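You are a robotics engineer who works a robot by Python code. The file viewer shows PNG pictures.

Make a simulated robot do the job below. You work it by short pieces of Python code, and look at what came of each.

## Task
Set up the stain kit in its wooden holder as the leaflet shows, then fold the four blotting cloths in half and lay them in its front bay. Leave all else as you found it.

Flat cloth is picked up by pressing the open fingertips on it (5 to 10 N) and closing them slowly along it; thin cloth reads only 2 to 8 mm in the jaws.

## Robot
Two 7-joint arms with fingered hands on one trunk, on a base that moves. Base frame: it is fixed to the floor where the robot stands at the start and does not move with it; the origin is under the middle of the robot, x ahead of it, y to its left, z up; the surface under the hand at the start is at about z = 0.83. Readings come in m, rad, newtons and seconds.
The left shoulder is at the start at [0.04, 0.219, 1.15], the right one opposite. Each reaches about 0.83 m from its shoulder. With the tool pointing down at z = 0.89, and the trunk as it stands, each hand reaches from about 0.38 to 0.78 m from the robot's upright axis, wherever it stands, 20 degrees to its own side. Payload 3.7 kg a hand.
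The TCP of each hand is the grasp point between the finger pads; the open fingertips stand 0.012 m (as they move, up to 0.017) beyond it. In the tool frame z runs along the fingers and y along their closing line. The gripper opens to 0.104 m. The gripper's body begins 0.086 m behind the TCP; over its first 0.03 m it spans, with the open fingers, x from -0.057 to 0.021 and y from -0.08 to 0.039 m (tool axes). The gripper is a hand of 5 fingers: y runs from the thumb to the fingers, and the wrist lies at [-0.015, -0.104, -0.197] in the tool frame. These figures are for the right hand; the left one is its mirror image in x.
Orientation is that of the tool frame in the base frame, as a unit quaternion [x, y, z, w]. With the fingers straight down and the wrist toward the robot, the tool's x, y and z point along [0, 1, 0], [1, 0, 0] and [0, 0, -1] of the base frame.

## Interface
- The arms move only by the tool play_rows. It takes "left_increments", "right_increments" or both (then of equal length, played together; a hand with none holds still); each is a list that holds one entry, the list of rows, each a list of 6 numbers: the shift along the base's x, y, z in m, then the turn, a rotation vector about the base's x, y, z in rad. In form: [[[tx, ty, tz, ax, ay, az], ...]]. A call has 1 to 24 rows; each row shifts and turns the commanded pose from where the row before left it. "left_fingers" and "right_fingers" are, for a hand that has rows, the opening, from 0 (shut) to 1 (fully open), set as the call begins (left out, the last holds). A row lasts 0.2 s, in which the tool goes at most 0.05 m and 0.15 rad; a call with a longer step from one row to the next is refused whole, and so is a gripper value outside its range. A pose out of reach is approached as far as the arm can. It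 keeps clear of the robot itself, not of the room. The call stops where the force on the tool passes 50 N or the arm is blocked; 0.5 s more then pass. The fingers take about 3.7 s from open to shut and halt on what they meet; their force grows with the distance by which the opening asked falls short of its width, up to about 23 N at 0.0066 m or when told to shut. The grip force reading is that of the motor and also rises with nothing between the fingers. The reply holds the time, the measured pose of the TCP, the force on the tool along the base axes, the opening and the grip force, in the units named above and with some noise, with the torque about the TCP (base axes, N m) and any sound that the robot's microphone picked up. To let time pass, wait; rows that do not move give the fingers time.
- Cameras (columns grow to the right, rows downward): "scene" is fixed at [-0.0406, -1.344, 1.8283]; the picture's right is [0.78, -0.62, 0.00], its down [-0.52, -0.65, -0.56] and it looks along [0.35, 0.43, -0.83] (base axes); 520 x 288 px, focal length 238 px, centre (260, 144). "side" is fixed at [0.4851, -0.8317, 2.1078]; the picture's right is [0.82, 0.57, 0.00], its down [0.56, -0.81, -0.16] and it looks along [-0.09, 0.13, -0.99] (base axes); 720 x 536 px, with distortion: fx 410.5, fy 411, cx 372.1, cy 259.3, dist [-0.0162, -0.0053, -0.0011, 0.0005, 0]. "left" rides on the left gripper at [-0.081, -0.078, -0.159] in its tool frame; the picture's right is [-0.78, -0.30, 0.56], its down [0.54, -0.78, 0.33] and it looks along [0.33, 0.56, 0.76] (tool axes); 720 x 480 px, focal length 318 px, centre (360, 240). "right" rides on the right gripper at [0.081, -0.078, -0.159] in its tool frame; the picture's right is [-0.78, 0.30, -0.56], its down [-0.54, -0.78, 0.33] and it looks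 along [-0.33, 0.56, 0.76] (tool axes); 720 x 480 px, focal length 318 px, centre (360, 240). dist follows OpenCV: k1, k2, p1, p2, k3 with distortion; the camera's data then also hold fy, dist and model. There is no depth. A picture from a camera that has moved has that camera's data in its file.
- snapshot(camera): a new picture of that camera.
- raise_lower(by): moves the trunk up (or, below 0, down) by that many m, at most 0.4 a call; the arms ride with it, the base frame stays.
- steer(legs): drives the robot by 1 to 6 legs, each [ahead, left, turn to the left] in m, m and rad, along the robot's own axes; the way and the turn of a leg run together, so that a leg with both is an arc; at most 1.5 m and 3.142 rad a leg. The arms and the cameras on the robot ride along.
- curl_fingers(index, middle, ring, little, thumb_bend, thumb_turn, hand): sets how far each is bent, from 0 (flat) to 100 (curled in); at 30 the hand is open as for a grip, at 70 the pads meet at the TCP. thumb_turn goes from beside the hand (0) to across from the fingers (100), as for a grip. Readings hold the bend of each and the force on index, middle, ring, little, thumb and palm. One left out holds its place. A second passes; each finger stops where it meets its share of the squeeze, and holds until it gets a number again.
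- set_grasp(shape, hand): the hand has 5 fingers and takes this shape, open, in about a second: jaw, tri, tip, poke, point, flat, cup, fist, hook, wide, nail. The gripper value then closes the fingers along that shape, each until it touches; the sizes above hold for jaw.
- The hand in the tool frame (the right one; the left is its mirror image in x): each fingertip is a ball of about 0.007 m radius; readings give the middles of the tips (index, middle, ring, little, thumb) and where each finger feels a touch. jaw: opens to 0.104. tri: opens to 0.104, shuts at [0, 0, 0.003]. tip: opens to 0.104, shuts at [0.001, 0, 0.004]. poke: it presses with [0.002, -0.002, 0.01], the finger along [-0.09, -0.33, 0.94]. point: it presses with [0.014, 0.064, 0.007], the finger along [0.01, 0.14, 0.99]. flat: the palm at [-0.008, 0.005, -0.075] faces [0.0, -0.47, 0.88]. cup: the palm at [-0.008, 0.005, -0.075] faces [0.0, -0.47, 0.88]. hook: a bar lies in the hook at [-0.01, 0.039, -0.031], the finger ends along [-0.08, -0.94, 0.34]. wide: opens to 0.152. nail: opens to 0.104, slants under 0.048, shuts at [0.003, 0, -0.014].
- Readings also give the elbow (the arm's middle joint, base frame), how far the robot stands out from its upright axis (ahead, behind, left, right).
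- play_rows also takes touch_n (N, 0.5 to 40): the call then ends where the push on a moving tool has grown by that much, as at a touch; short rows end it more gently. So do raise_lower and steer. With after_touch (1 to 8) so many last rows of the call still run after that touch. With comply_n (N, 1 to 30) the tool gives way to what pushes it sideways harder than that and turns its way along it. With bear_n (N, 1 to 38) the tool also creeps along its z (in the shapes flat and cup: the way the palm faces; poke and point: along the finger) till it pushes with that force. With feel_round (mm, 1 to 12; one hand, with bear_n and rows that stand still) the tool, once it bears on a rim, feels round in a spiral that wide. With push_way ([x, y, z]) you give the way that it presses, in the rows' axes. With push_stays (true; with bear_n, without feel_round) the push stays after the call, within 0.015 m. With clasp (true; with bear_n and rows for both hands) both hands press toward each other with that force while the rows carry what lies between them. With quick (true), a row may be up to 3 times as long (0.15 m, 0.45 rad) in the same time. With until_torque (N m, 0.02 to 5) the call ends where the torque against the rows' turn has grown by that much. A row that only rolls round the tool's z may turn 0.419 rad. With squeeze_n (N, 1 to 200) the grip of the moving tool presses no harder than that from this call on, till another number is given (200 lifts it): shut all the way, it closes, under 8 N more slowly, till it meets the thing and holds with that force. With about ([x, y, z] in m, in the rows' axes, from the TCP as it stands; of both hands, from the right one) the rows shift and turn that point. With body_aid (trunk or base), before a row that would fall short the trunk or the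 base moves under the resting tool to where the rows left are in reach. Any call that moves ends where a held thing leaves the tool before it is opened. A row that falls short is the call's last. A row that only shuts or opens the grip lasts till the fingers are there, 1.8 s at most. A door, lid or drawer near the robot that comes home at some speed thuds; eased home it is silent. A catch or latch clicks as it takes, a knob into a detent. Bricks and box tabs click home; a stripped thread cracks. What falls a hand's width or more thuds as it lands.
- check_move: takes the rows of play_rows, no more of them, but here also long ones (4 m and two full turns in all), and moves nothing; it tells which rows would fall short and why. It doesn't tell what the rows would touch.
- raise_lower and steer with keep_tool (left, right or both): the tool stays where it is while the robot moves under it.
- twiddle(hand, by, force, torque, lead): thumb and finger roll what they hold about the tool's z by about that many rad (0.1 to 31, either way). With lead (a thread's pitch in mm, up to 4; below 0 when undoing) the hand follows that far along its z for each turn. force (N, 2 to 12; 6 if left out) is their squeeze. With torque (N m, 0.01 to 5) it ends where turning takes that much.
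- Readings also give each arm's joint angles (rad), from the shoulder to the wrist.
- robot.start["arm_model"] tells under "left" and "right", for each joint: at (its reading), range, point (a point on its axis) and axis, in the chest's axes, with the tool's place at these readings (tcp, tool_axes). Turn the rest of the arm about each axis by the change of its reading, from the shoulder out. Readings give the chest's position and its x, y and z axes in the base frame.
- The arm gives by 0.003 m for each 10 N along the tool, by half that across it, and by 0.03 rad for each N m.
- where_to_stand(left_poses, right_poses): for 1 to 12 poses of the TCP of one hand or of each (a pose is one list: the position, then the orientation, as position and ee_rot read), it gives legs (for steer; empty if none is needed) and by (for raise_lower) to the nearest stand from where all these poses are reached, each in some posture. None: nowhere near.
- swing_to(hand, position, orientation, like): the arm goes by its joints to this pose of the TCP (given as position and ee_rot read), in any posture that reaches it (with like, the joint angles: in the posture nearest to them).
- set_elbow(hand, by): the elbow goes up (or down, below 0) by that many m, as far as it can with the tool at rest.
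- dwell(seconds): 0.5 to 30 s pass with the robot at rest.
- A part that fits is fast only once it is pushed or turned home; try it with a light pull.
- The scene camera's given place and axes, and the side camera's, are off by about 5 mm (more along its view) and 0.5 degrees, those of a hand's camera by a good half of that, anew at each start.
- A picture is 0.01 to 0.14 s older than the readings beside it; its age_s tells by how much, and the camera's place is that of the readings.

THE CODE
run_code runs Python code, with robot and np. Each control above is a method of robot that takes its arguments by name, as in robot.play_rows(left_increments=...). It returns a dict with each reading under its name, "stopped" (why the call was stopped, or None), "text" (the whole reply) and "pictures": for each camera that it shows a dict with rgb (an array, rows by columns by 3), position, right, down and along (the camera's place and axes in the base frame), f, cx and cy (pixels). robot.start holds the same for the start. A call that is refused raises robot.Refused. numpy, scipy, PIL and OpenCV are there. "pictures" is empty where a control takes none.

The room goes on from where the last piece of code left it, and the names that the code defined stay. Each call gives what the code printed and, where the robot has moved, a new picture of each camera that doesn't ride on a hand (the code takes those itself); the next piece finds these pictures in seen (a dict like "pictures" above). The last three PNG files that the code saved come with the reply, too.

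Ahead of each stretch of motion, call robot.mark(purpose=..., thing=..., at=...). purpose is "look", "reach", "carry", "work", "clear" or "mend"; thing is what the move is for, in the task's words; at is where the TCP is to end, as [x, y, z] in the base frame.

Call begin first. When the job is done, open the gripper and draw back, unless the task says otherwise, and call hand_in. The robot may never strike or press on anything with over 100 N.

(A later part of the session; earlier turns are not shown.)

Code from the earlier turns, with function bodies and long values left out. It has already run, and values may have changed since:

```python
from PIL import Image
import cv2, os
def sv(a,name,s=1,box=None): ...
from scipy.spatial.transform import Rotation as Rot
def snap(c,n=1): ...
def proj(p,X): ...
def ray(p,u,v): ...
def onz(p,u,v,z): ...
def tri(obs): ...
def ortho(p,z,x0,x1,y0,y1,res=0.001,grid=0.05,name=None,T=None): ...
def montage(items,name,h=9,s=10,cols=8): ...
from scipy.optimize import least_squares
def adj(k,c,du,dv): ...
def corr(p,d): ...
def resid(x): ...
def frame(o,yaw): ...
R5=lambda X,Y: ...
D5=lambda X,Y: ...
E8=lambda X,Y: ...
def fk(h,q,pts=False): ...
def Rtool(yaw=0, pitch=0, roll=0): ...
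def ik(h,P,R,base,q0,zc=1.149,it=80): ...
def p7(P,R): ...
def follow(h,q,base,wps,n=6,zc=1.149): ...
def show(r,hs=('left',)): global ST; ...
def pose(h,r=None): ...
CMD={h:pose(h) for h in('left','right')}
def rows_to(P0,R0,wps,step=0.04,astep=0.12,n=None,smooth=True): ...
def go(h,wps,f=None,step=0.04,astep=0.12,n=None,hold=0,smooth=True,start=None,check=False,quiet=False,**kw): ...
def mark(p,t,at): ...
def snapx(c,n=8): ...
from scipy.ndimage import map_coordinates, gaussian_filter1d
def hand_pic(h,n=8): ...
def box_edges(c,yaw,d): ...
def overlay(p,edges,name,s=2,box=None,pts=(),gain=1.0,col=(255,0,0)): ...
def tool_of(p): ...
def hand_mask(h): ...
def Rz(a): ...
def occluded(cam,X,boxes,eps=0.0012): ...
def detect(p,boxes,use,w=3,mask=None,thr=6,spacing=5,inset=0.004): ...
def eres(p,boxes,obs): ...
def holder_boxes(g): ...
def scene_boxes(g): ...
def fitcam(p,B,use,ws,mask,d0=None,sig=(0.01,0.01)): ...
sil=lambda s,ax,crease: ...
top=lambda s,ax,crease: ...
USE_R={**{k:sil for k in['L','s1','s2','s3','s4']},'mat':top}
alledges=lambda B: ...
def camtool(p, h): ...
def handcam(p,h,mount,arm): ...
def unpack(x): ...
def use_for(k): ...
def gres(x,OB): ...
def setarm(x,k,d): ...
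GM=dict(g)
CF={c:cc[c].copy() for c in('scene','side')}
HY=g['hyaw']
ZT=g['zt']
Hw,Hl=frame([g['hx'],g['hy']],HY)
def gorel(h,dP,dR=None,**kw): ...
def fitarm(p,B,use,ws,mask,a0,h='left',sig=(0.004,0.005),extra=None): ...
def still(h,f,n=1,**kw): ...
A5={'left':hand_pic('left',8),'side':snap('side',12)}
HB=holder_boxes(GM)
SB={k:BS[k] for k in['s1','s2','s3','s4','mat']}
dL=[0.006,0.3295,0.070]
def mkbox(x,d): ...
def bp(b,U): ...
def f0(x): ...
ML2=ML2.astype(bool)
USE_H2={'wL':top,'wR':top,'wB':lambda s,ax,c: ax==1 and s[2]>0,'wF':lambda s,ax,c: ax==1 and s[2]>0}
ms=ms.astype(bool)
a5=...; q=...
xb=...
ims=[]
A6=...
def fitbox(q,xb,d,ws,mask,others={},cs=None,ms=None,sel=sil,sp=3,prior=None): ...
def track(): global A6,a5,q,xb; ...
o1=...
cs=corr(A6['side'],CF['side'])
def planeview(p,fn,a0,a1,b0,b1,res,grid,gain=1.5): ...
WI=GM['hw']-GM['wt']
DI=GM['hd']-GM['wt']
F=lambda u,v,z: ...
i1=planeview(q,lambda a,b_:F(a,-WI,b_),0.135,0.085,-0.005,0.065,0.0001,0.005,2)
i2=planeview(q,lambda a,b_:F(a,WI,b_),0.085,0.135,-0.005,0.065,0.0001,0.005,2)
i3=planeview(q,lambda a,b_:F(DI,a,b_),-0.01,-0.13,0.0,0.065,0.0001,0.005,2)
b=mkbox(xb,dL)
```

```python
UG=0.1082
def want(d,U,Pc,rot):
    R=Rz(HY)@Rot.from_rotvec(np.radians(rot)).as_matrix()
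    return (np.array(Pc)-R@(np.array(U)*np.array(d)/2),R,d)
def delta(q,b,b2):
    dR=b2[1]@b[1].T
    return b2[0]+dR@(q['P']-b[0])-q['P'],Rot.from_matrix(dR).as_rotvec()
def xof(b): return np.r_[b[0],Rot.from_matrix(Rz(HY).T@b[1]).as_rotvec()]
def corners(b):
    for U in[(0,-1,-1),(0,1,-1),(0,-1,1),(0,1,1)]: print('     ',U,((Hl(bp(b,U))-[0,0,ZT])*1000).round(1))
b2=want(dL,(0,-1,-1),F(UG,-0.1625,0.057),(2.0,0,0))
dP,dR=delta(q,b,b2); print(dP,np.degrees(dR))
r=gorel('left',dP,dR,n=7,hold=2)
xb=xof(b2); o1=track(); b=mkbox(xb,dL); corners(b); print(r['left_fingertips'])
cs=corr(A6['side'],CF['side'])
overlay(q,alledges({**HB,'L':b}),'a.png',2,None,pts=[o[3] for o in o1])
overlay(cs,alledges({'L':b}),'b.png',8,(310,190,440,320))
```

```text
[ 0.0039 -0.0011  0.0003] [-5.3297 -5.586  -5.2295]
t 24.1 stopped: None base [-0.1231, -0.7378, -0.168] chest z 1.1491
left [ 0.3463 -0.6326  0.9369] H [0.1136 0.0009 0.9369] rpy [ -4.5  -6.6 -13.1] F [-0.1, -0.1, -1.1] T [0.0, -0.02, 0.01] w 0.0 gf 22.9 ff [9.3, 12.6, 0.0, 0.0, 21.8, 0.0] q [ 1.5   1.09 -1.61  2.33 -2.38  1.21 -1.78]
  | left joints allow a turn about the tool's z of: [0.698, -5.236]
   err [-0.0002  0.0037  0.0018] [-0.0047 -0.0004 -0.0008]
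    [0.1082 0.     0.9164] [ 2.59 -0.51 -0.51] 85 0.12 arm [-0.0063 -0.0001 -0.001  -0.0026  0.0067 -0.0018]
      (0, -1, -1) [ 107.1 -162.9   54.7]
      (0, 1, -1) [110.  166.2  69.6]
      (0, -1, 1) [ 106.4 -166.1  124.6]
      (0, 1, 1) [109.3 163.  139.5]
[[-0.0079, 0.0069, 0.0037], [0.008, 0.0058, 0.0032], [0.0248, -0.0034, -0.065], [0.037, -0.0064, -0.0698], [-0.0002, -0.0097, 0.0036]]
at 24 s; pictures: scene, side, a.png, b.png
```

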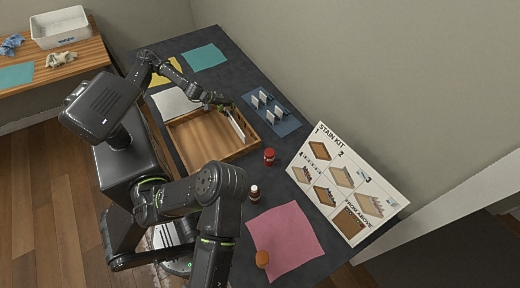

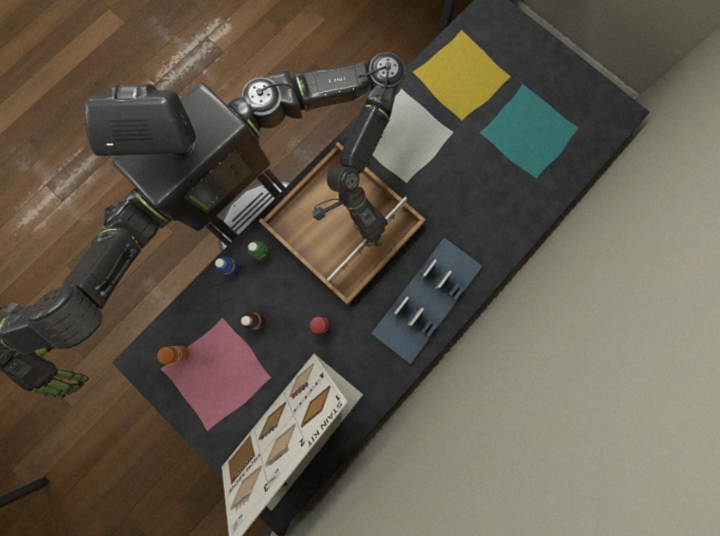

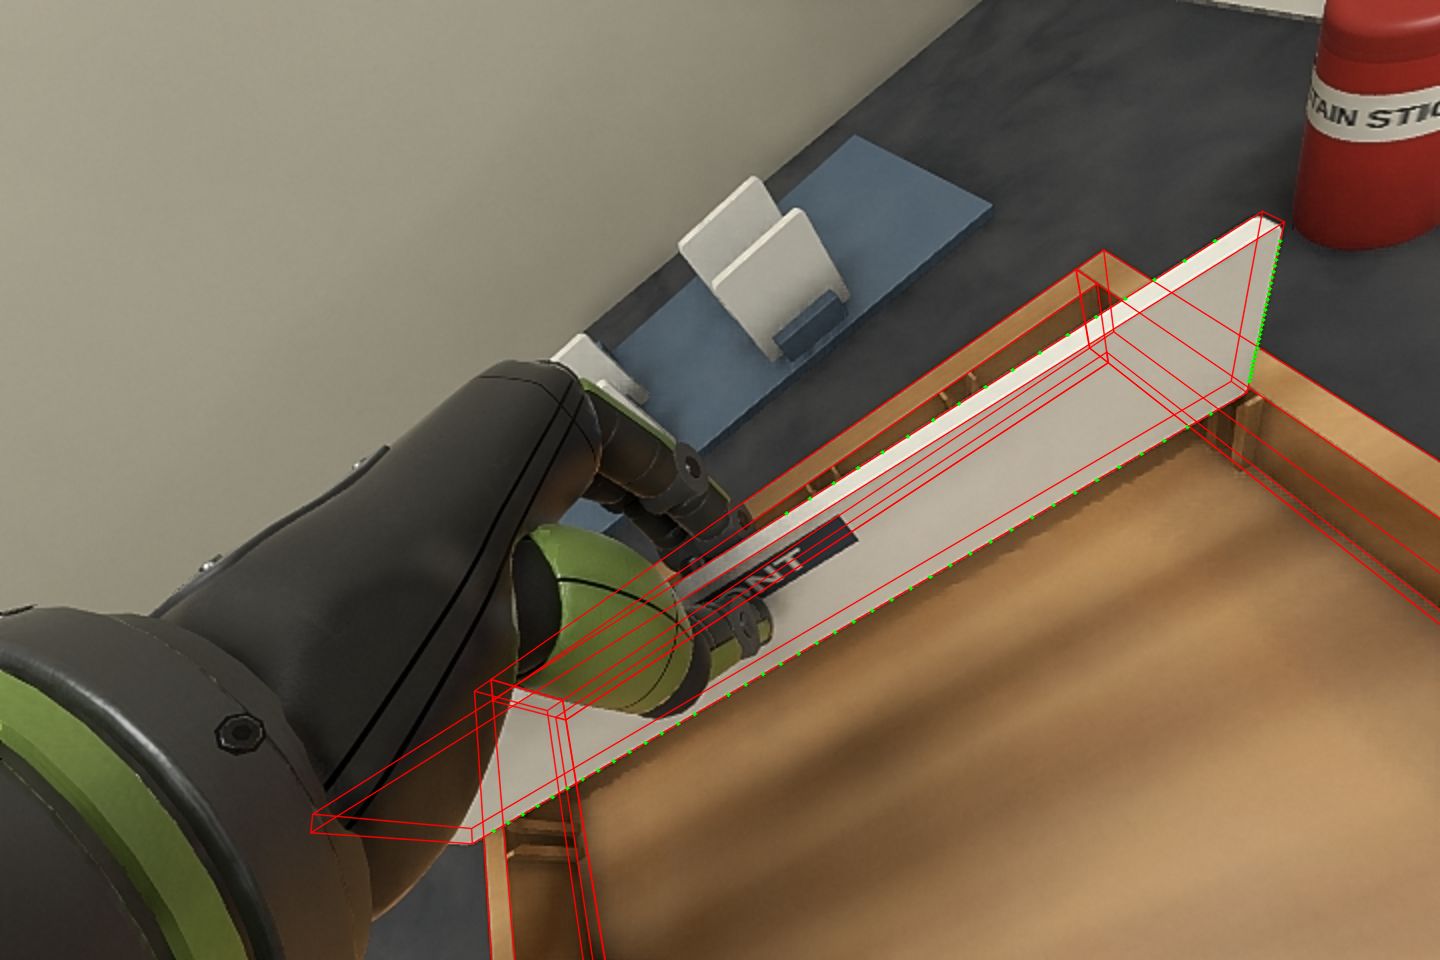

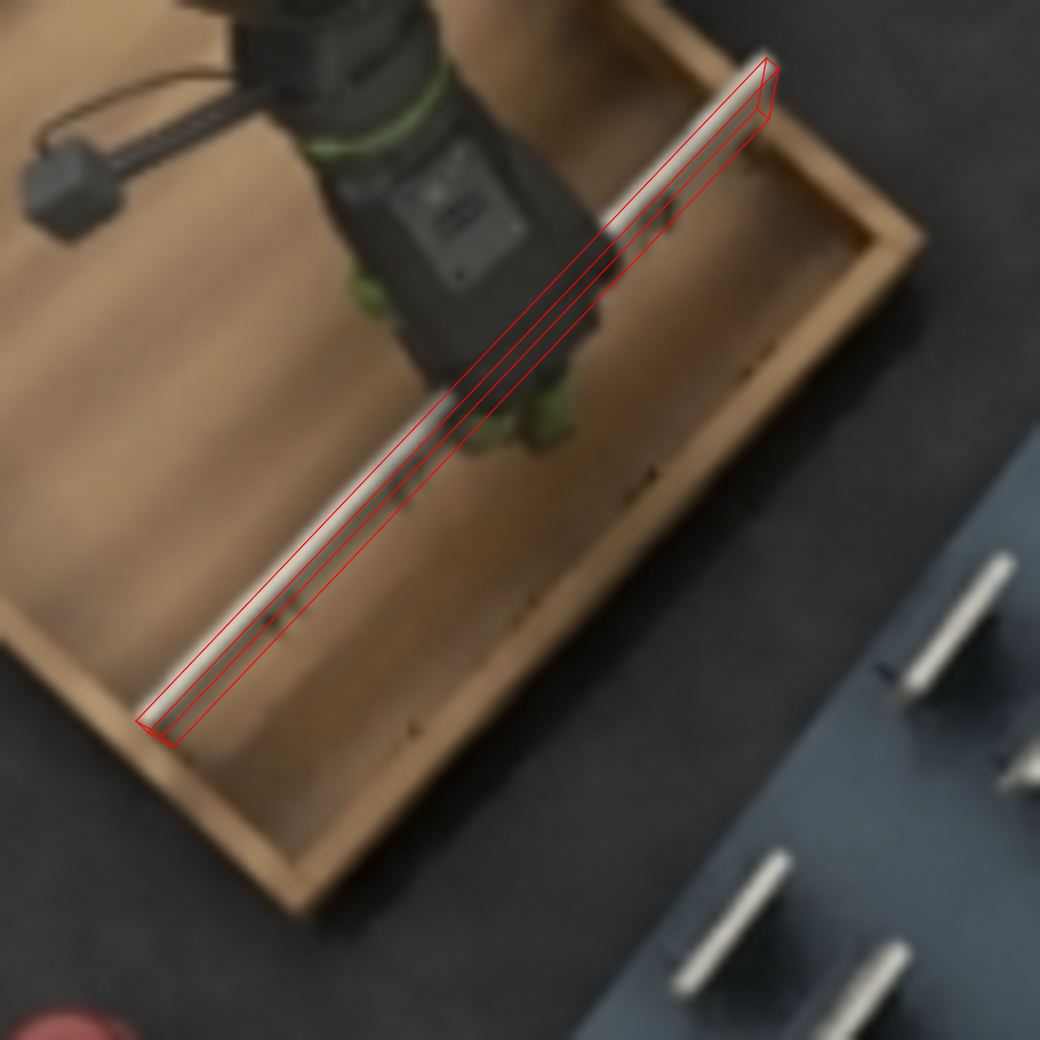

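```python
b2=want(dL,(0,-1,-1),F(UG,-0.1646,0.043),(2.1,0,0))
dP,dR=delta(q,b,b2); print(dP,np.degrees(dR))
P0,R0=CMD['left']; R1=Rot.from_rotvec(dR).as_matrix()@R0
r=go('left',[(P0+dP*[0.6,0.3,0.55],R1),(P0+dP,R1)],n=4,hold=2,touch_n=5)
xb=xof(b2); o1=track(); b=mkbox(xb,dL); corners(b); print(r['left_fingertips'])
cs=corr(A6['side'],CF['side'])
overlay(q,alledges({**HB,'L':b}),'a.png',2,None,pts=[o[3] for o in o1])
sv(np.hstack([q['rgb'][150:250,560:660],q['rgb'][370:470,210:310]]),'b.png',7)
```

```text
[ 0.     -0.0011 -0.0131] [-0.42    0.5629  0.5236]
t 25.9 stopped: None base [-0.1231, -0.7378, -0.168] chest z 1.1491
left [ 0.3467 -0.6344  0.9236] H [ 0.1142 -0.0008  0.9236] rpy [ -4.9  -6.3 -12.6] F [-0.1, 0.1, -1.1] T [-0.02, -0.02, -0.01] w 0.0 gf 23.4 ff [9.2, 12.4, 0.0, 0.0, 21.6, 0.1] q [ 1.46  1.08 -1.62  2.32 -2.42  1.19 -1.76]
  | left joints allow a turn about the tool's z of: [0.698, -5.236]
   err [0.0002 0.003  0.0016] [-0.0027 -0.0036 -0.002 ]
    [ 0.1093 -0.0021  0.9029] [ 2.39 -0.9  -0.12] 82 0.11 arm [-0.0061 -0.0001 -0.0008 -0.0026  0.0064 -0.0014]
      (0, -1, -1) [ 109.6 -165.2   41.8]
      (0, 1, -1) [110.1 164.   55.5]
      (0, -1, 1) [ 108.5 -168.1  111.7]
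      (0, 1, 1) [109.  161.1 125.5]
[[-0.0079, 0.0069, 0.0037], [0.008, 0.0058, 0.0032], [0.0248, -0.0034, -0.065], [0.037, -0.0064, -0.0698], [-0.0002, -0.0097, 0.0036]]
at 26 s; pictures: scene, side, a.png, b.png
```

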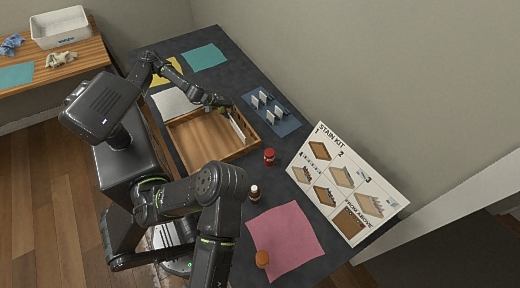

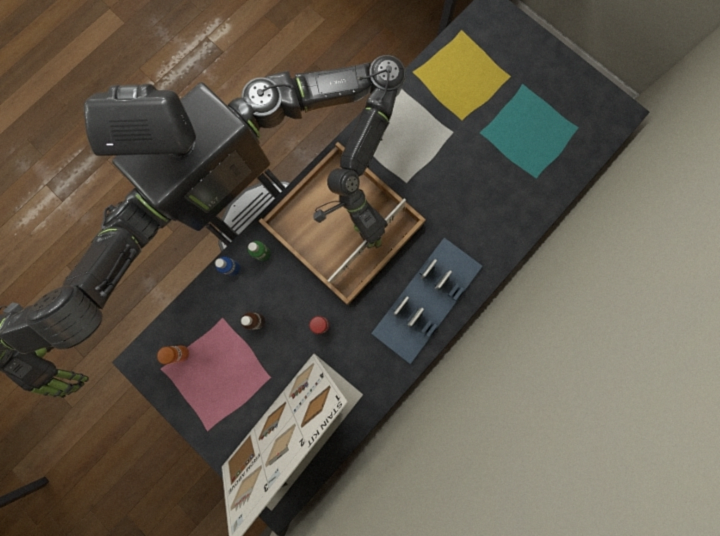

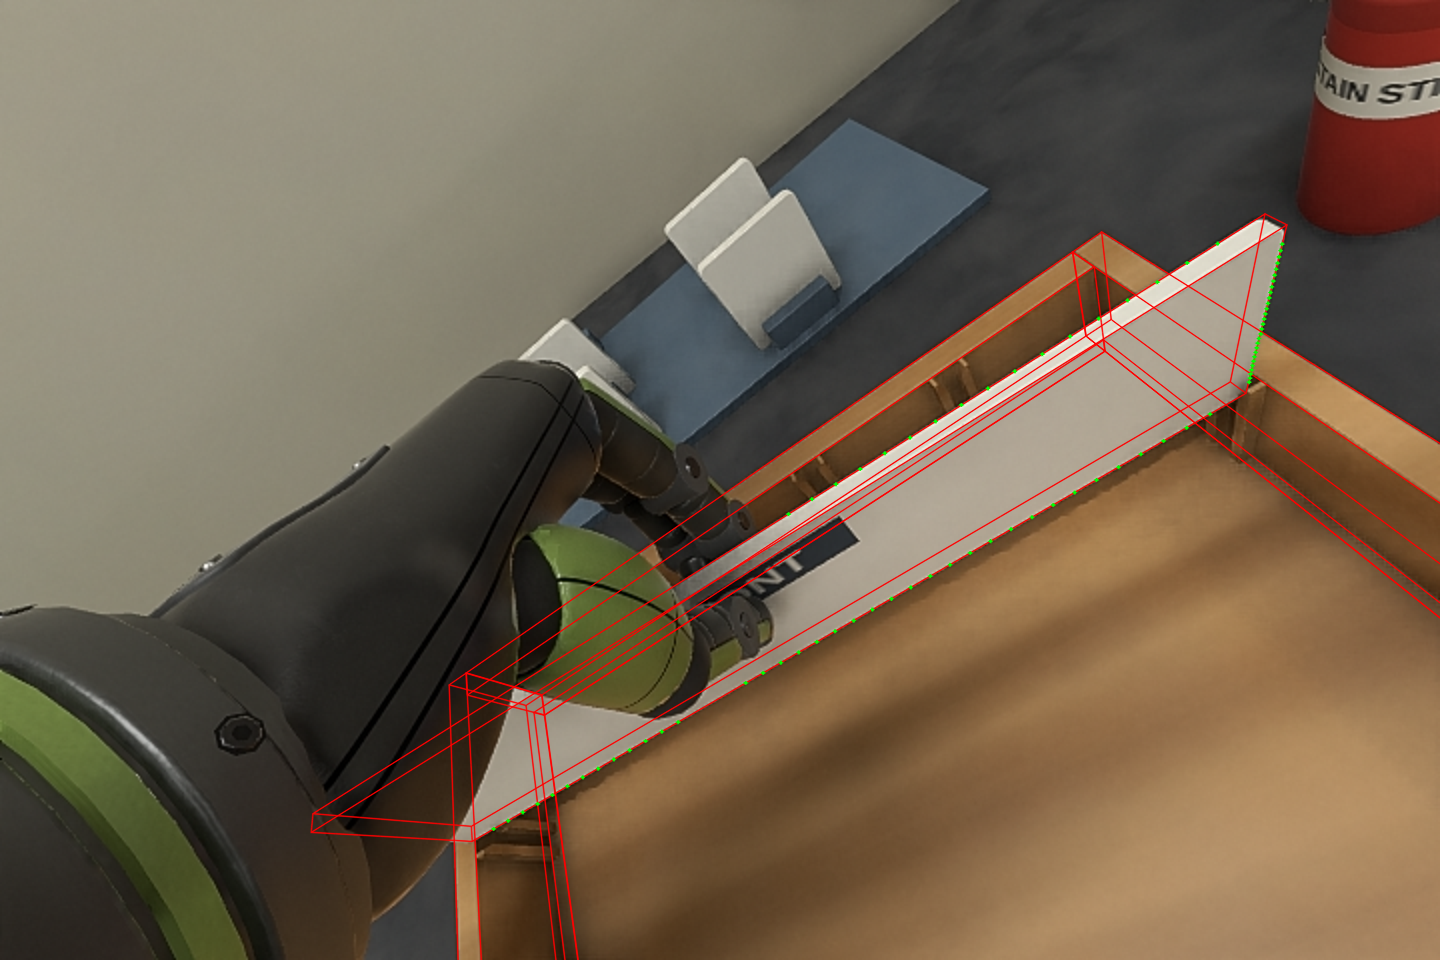

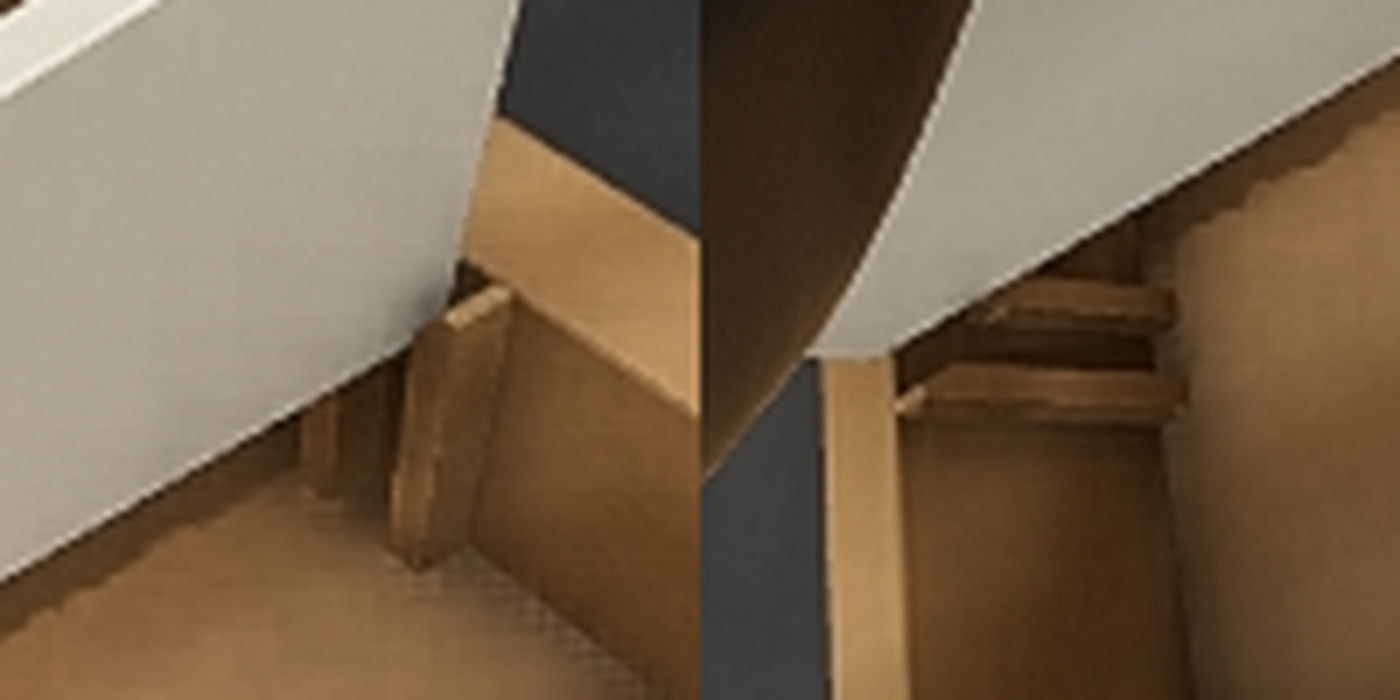

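```python
mark('work','long divider',Hw([0.113,0,0.884]))
P0,R0=CMD['left']; W=[]
for z,ro,v in[(0.040,1.0,-0.1650),(0.030,0.0,-0.1647)]:
    b2=want(dL,(0,-1,-1),F(UG+0.0002,v,z),(ro,-0.3,0)); dP,dR=delta(q,b,b2); print(dP,np.degrees(dR)); W.append((P0+dP,Rot.from_rotvec(dR).as_matrix()@R0))
r=go('left',W,n=5,hold=2,touch_n=5)
xb=xof(b2); o1=track(); b=mkbox(xb,dL); corners(b); print(r['left_fingertips'])
overlay(q,[],'a.png',2,None,pts=[o[3] for o in o1])
```

```text
[-0.0006  0.0018 -0.0057] [-1.2936  0.7874  0.1172]
[-0.0004  0.003  -0.0186] [-2.2837  0.928   0.1094]
t 27.4 stopped: None base [-0.1231, -0.7378, -0.168] chest z 1.1491
left [ 0.346  -0.6308  0.9052] H [0.113  0.0027 0.9052] rpy [ -7.1  -5.6 -12.4] F [-0.4, -0.2, -0.2] T [0.09, -0.05, 0.03] w 0.0004 gf 23.0 ff [8.6, 13.9, 0.1, 0.1, 22.4, 0.0] q [ 1.41  1.11 -1.63  2.3  -2.46  1.11 -1.75]
  | left joints allow a turn about the tool's z of: [0.698, -5.411]
   err [-0.      0.0036  0.0018] [ 0.0008 -0.0003 -0.0053]
    [0.1089 0.0014 0.883 ] [ 7.81 -2.68  0.32] 75 0.15 arm [-0.0061 -0.0003 -0.0006 -0.004   0.0068 -0.0018]
      (0, -1, -1) [ 112.  -157.1    6.7]
      (0, 1, -1) [109.1 169.4  51.4]
      (0, -1, 1) [ 108.8 -166.6   76. ]
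      (0, 1, 1) [105.9 159.9 120.7]
[[-0.0079, 0.0069, 0.0037], [0.0078, 0.0058, 0.0025], [0.0248, -0.0034, -0.065], [0.037, -0.0064, -0.0698], [0.0009, -0.009, 0.0036]]
at 27 s; pictures: scene, side, a.png
```

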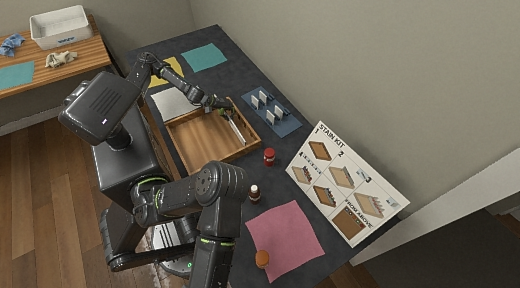

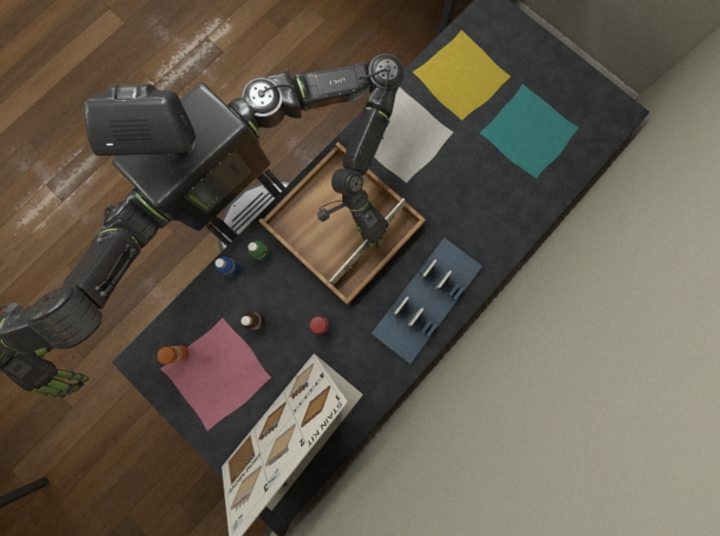

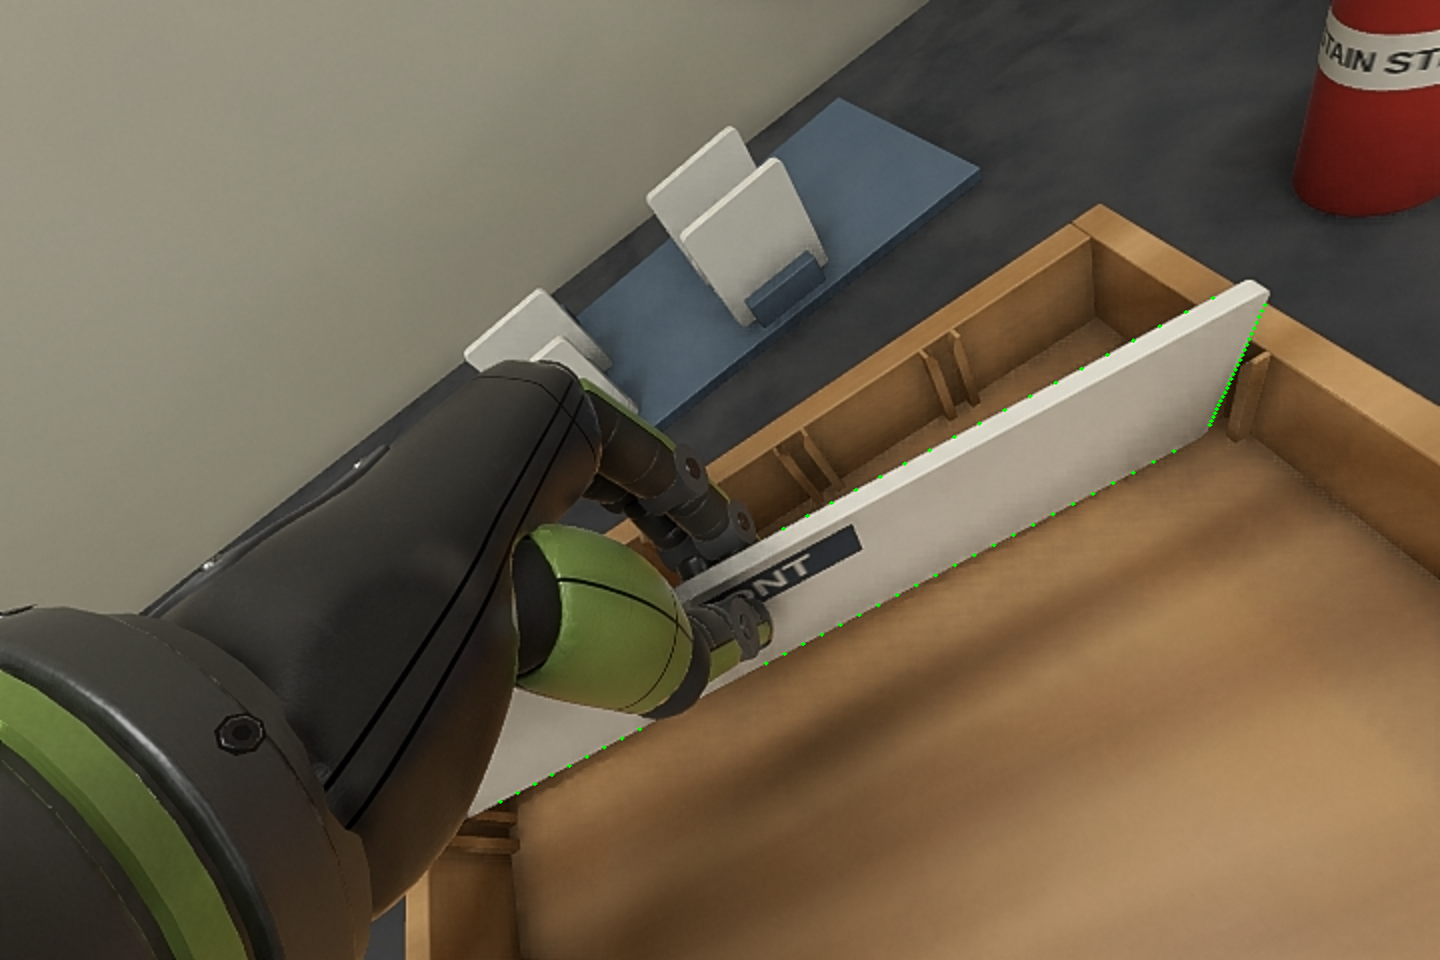

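```python
cs=corr(A6['side'],CF['side'])
xb,o1,o2,m=fitbox(q,xb,dL,[2,1.5],ML2,HB,cs=cs,ms=ms); b=mkbox(xb,dL); print(np.degrees(xb[3:]),len(o2)); corners(b)
mark('mend','long divider',Hw([0.113,0,0.925]))
P0,R0=CMD['left']; W=[]
for z,ro,v in[(0.040,3.8,-0.158),(0.0565,1.8,-0.1625)]:
    b2=want(dL,(0,-1,-1),F(UG+0.0003,v,z),(ro,0,0)); dP,dR=delta(q,b,b2); print(dP,np.degrees(dR)); W.append((P0+dP,Rot.from_rotvec(dR).as_matrix()@R0))
r=go('left',W,n=8,hold=2)
xb=xof(b2); o1=track(); b=mkbox(xb,dL); corners(b); print(r['left_fingertips'])
overlay(q,alledges({'L':b}),'a.png',2,None,pts=[o[3] for o in o1])
```

```text
[ 7.6777 -3.2867  0.2292] 37
      (0, -1, -1) [ 110.3 -154.8   10.9]
      (0, 1, -1) [107.7 171.8  54.8]
      (0, -1, 1) [ 106.3 -164.1   80.1]
      (0, 1, 1) [103.7 162.4 124.1]
[0.0027 0.0011 0.0185] [-3.3816  3.7998 -0.12  ]
[ 0.0024 -0.0013  0.0293] [-5.3617  4.077  -0.1775]
t 29.5 stopped: None base [-0.1231, -0.7378, -0.168] chest z 1.1491
left [ 0.348  -0.6322  0.9346] H [0.1152 0.0016 0.9346] rpy [-13.5  -2.7 -12. ] F [-0.1, 0.0, -1.1] T [-0.03, -0.02, 0.0] w 0.0004 gf 22.6 ff [9.4, 13.0, 0.1, 0.0, 22.2, 0.0] q [ 1.47  1.16 -1.57  2.26 -2.24  1.04 -1.83]
  | left joints allow a turn about the tool's z of: [0.698, -5.411]
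   err [-0.0004  0.0035  0.0019] [-0.0036  0.0019 -0.0017]
    [ 0.1091 -0.0019  0.9139] [-4.03 -0.07 -0.35] 77 0.09 arm [-0.0064 -0.0003 -0.0005 -0.0041  0.0068 -0.0014]
      (0, -1, -1) [ 108.2 -168.7   71.3]
      (0, 1, -1) [110.2 160.   48.1]
      (0, -1, 1) [ 108.1 -163.7  141.1]
      (0, 1, 1) [110.1 164.9 117.9]
[[-0.0085, 0.0056, 0.0032], [0.0078, 0.0058, 0.0025], [0.0248, -0.0034, -0.065], [0.037, -0.0064, -0.0698], [0.0009, -0.009, 0.0036]]
at 30 s; pictures: scene, side, a.png
```

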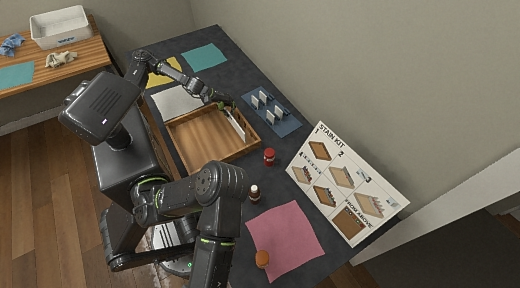

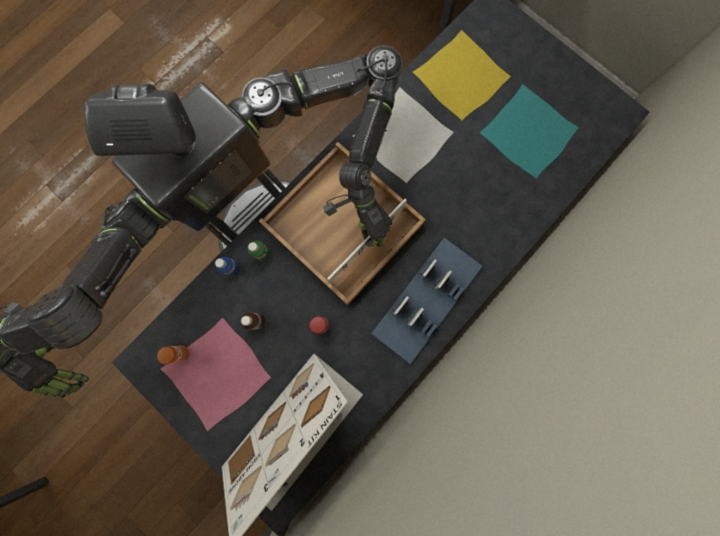

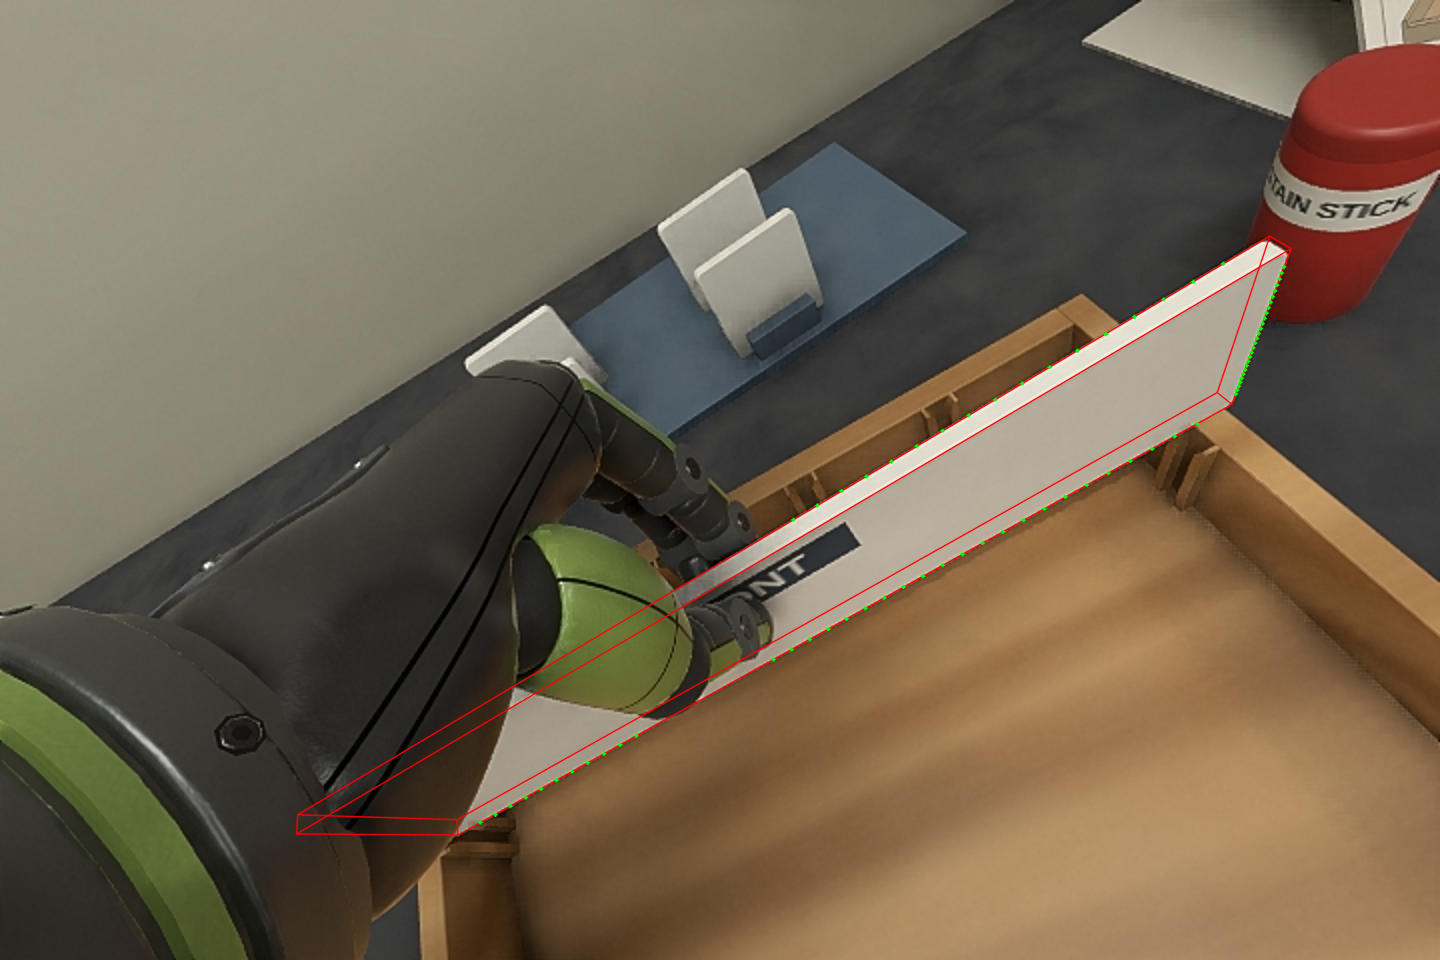

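```python
def side_fit(pic,extra,mask,B=None,use=None):
    c0=corr(pic,CF['side']); B=B or {**HB,**SB}; use=use or {**USE_H2,'mat':top}
    d=np.zeros(6)
    for w in[1.0,1.0]:
        ob=detect(corr(c0,d),{**B,**extra},use,w,mask,spacing=2,thr=8)
        s=least_squares(lambda x:np.r_[eres(corr(c0,x),B,ob)/0.3,x[:3]/0.003,x[3:]/0.002],d,loss='soft_l1',x_scale=0.01); d=s.x
    return corr(c0,d),d,ob
ms=np.zeros((536,720),np.uint8); cv2.fillPoly(ms,[np.array([(345,130),(385,130),(372,185),(392,218),(388,245),(368,250),(320,215)])],1); ms=ms.astype(bool)
A6['side']=snap('side',30)
cs,d,ob=side_fit(A6['side'],{'L':b},ms); print(d,len(ob))
xj,o1,o2,m=fitbox(q,xb,dL,[2,1.5],ML2,HB,cs=cs,ms=ms); bj=mkbox(xj,dL); print(np.degrees(xj[3:]),len(o2),m); corners(bj)
# ends of the bright top face along its middle line in the side picture
for bb in(b,bj):
    vv=np.arange(-0.18,0.18,0.0002); X=bb[0]+np.outer(vv,bb[1][:,1])+bb[1][:,2]*0.035
    uv=proj(cs,X)-0.5; pr=map_coordinates(cs['rgb'][...,2],[uv[:,1],uv[:,0]],order=3); gr=np.gradient(gaussian_filter1d(pr,3))
    print('ends',vv[np.argmax(gr[:200])],vv[-200:][np.argmin(gr[-200:])])
overlay(cs,alledges({**HB,'L':bj}),'b.png',10,(310,190,440,310),pts=[o[3] for o in o2+ob])
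overlay(q,alledges({'L':bj}),'a.png',10,(200,380,300,450)); 
```

```text
[-0.0019  0.0017  0.0005 -0.0013 -0.0017  0.0005] 407
[-4.1646 -0.5529 -0.3764] 50 0.32445944048236003
      (0, -1, -1) [ 107.  -166.4   74.3]
      (0, 1, -1) [109.2 162.2  50.3]
      (0, -1, 1) [ 106.3 -161.3  144.1]
      (0, 1, 1) [108.6 167.3 120.1]
ends -0.16359999999999952 0.16500000000000986
ends -0.16559999999999958 0.16220000000000984
at 30 s; pictures: b.png, a.png
```

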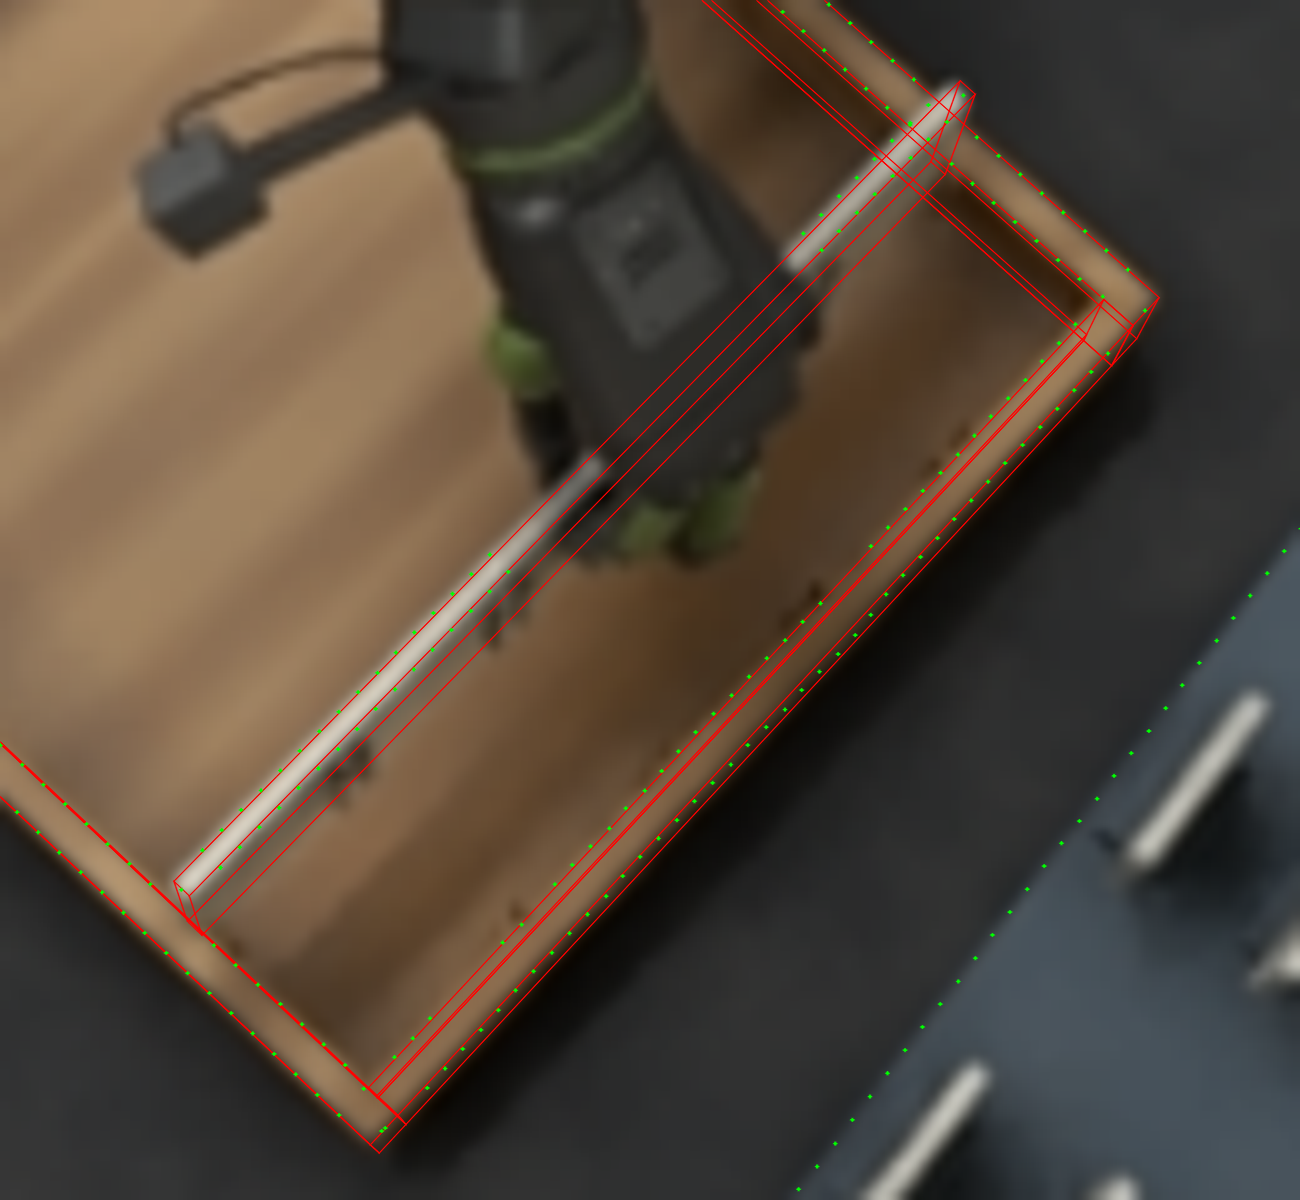

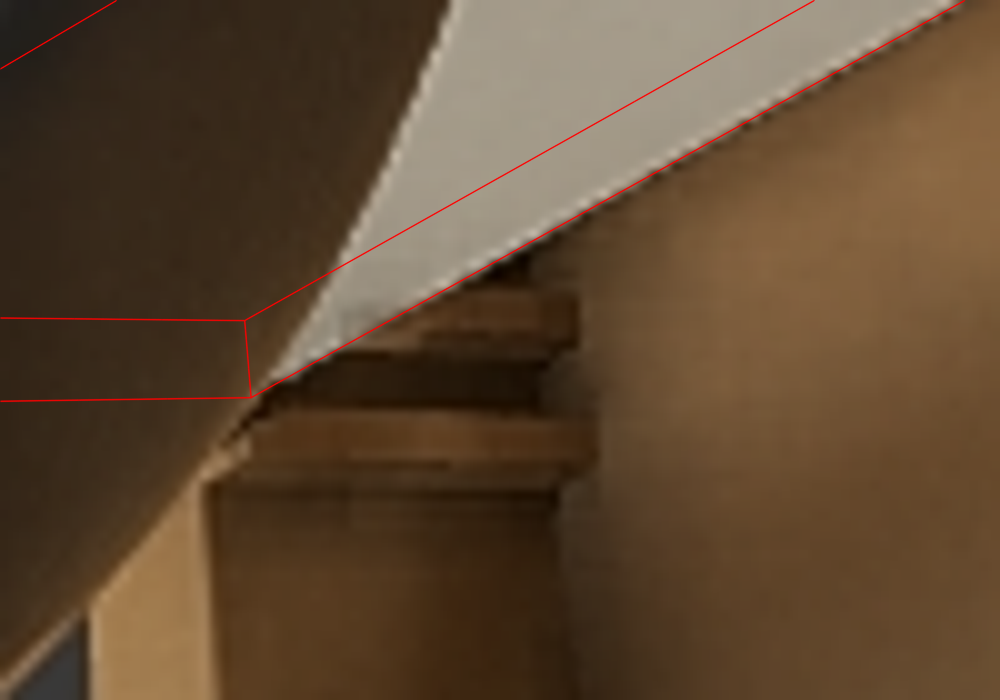

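```python
P0,R0=CMD['left']; W=[]
for z,ro,v in[(0.0485,-3.0,0.163),(0.043,-2.3,0.1652)]:
    b2=want(dL,(0,1,-1),F(0.1087,v,z),(ro,0,0)); dP,dR=delta(q,b,b2); print(dP,np.degrees(dR)); W.append((P0+dP,Rot.from_rotvec(dR).as_matrix()@R0))
r=go('left',W,n=5,hold=2,touch_n=5)
xb=xof(b2); o1=track(); b=mkbox(xb,dL); corners(b); print(r['left_fingertips'])
def side_ends(bb):
    cs,d,ob=side_fit(snap('side',20),{'L':bb},ms)
    vv=np.arange(-0.18,0.18,0.0002); X=bb[0]+np.outer(vv,bb[1][:,1])+bb[1][:,2]*0.035
    uv=proj(cs,X)-0.5; pr=map_coordinates(cs['rgb'][...,2],[uv[:,1],uv[:,0]],order=3); gr=np.gradient(gaussian_filter1d(pr,3))
    print('ends',vv[np.argmax(gr[:200])],vv[-200:][np.argmin(gr[-200:])])
side_ends(b)
i1=overlay(q,alledges({'L':b}),None,7,(560,160,660,260)); i2=overlay(q,alledges({'L':b}),None,7,(200,370,300,470))
Image.fromarray(np.vstack([np.hstack([i1,i2]),np.hstack([overlay(q,[],None,7,(560,160,660,260)),overlay(q,[],None,7,(200,370,300,470))])])).save('a.png')
```

```text
[-0.0002  0.0018 -0.0025] [ 1.0313 -0.0638  0.3446]
[ 0.      0.0033 -0.01  ] [ 1.7241 -0.1636  0.3451]
t 31.1 stopped: None base [-0.1231, -0.7379, -0.168] chest z 1.1491
left [ 0.3484 -0.63    0.9242] H [0.1153 0.0038 0.9242] rpy [-11.7  -2.3 -11.5] F [-0.5, -1.5, -0.1] T [-0.02, -0.01, -0.01] w 0.0004 gf 22.8 ff [9.2, 12.9, 0.1, 0.0, 22.3, 0.0] q [ 1.45  1.14 -1.58  2.26 -2.28  1.06 -1.81]
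  | left joints allow a turn about the tool's z of: [0.698, -5.411]
   err [-0.      0.0024  0.0015] [-0.0009  0.0038  0.0016]
    [0.1091 0.0005 0.9034] [-2.   -0.04  0.09] 77 0.08 arm [-0.0064 -0.0004 -0.0006 -0.0041  0.0069 -0.0013]
      (0, -1, -1) [ 109.4 -165.3   54.9]
      (0, 1, -1) [108.9 164.   43.4]
      (0, -1, 1) [ 109.3 -162.9  124.8]
      (0, 1, 1) [108.8 166.4 113.3]
[[-0.0085, 0.0056, 0.0032], [0.0078, 0.0058, 0.0025], [0.0248, -0.0034, -0.065], [0.037, -0.0064, -0.0698], [0.0009, -0.009, 0.0036]]
ends -0.1629999999999995 0.1656000000000099
at 31 s; pictures: scene, side, a.png
```

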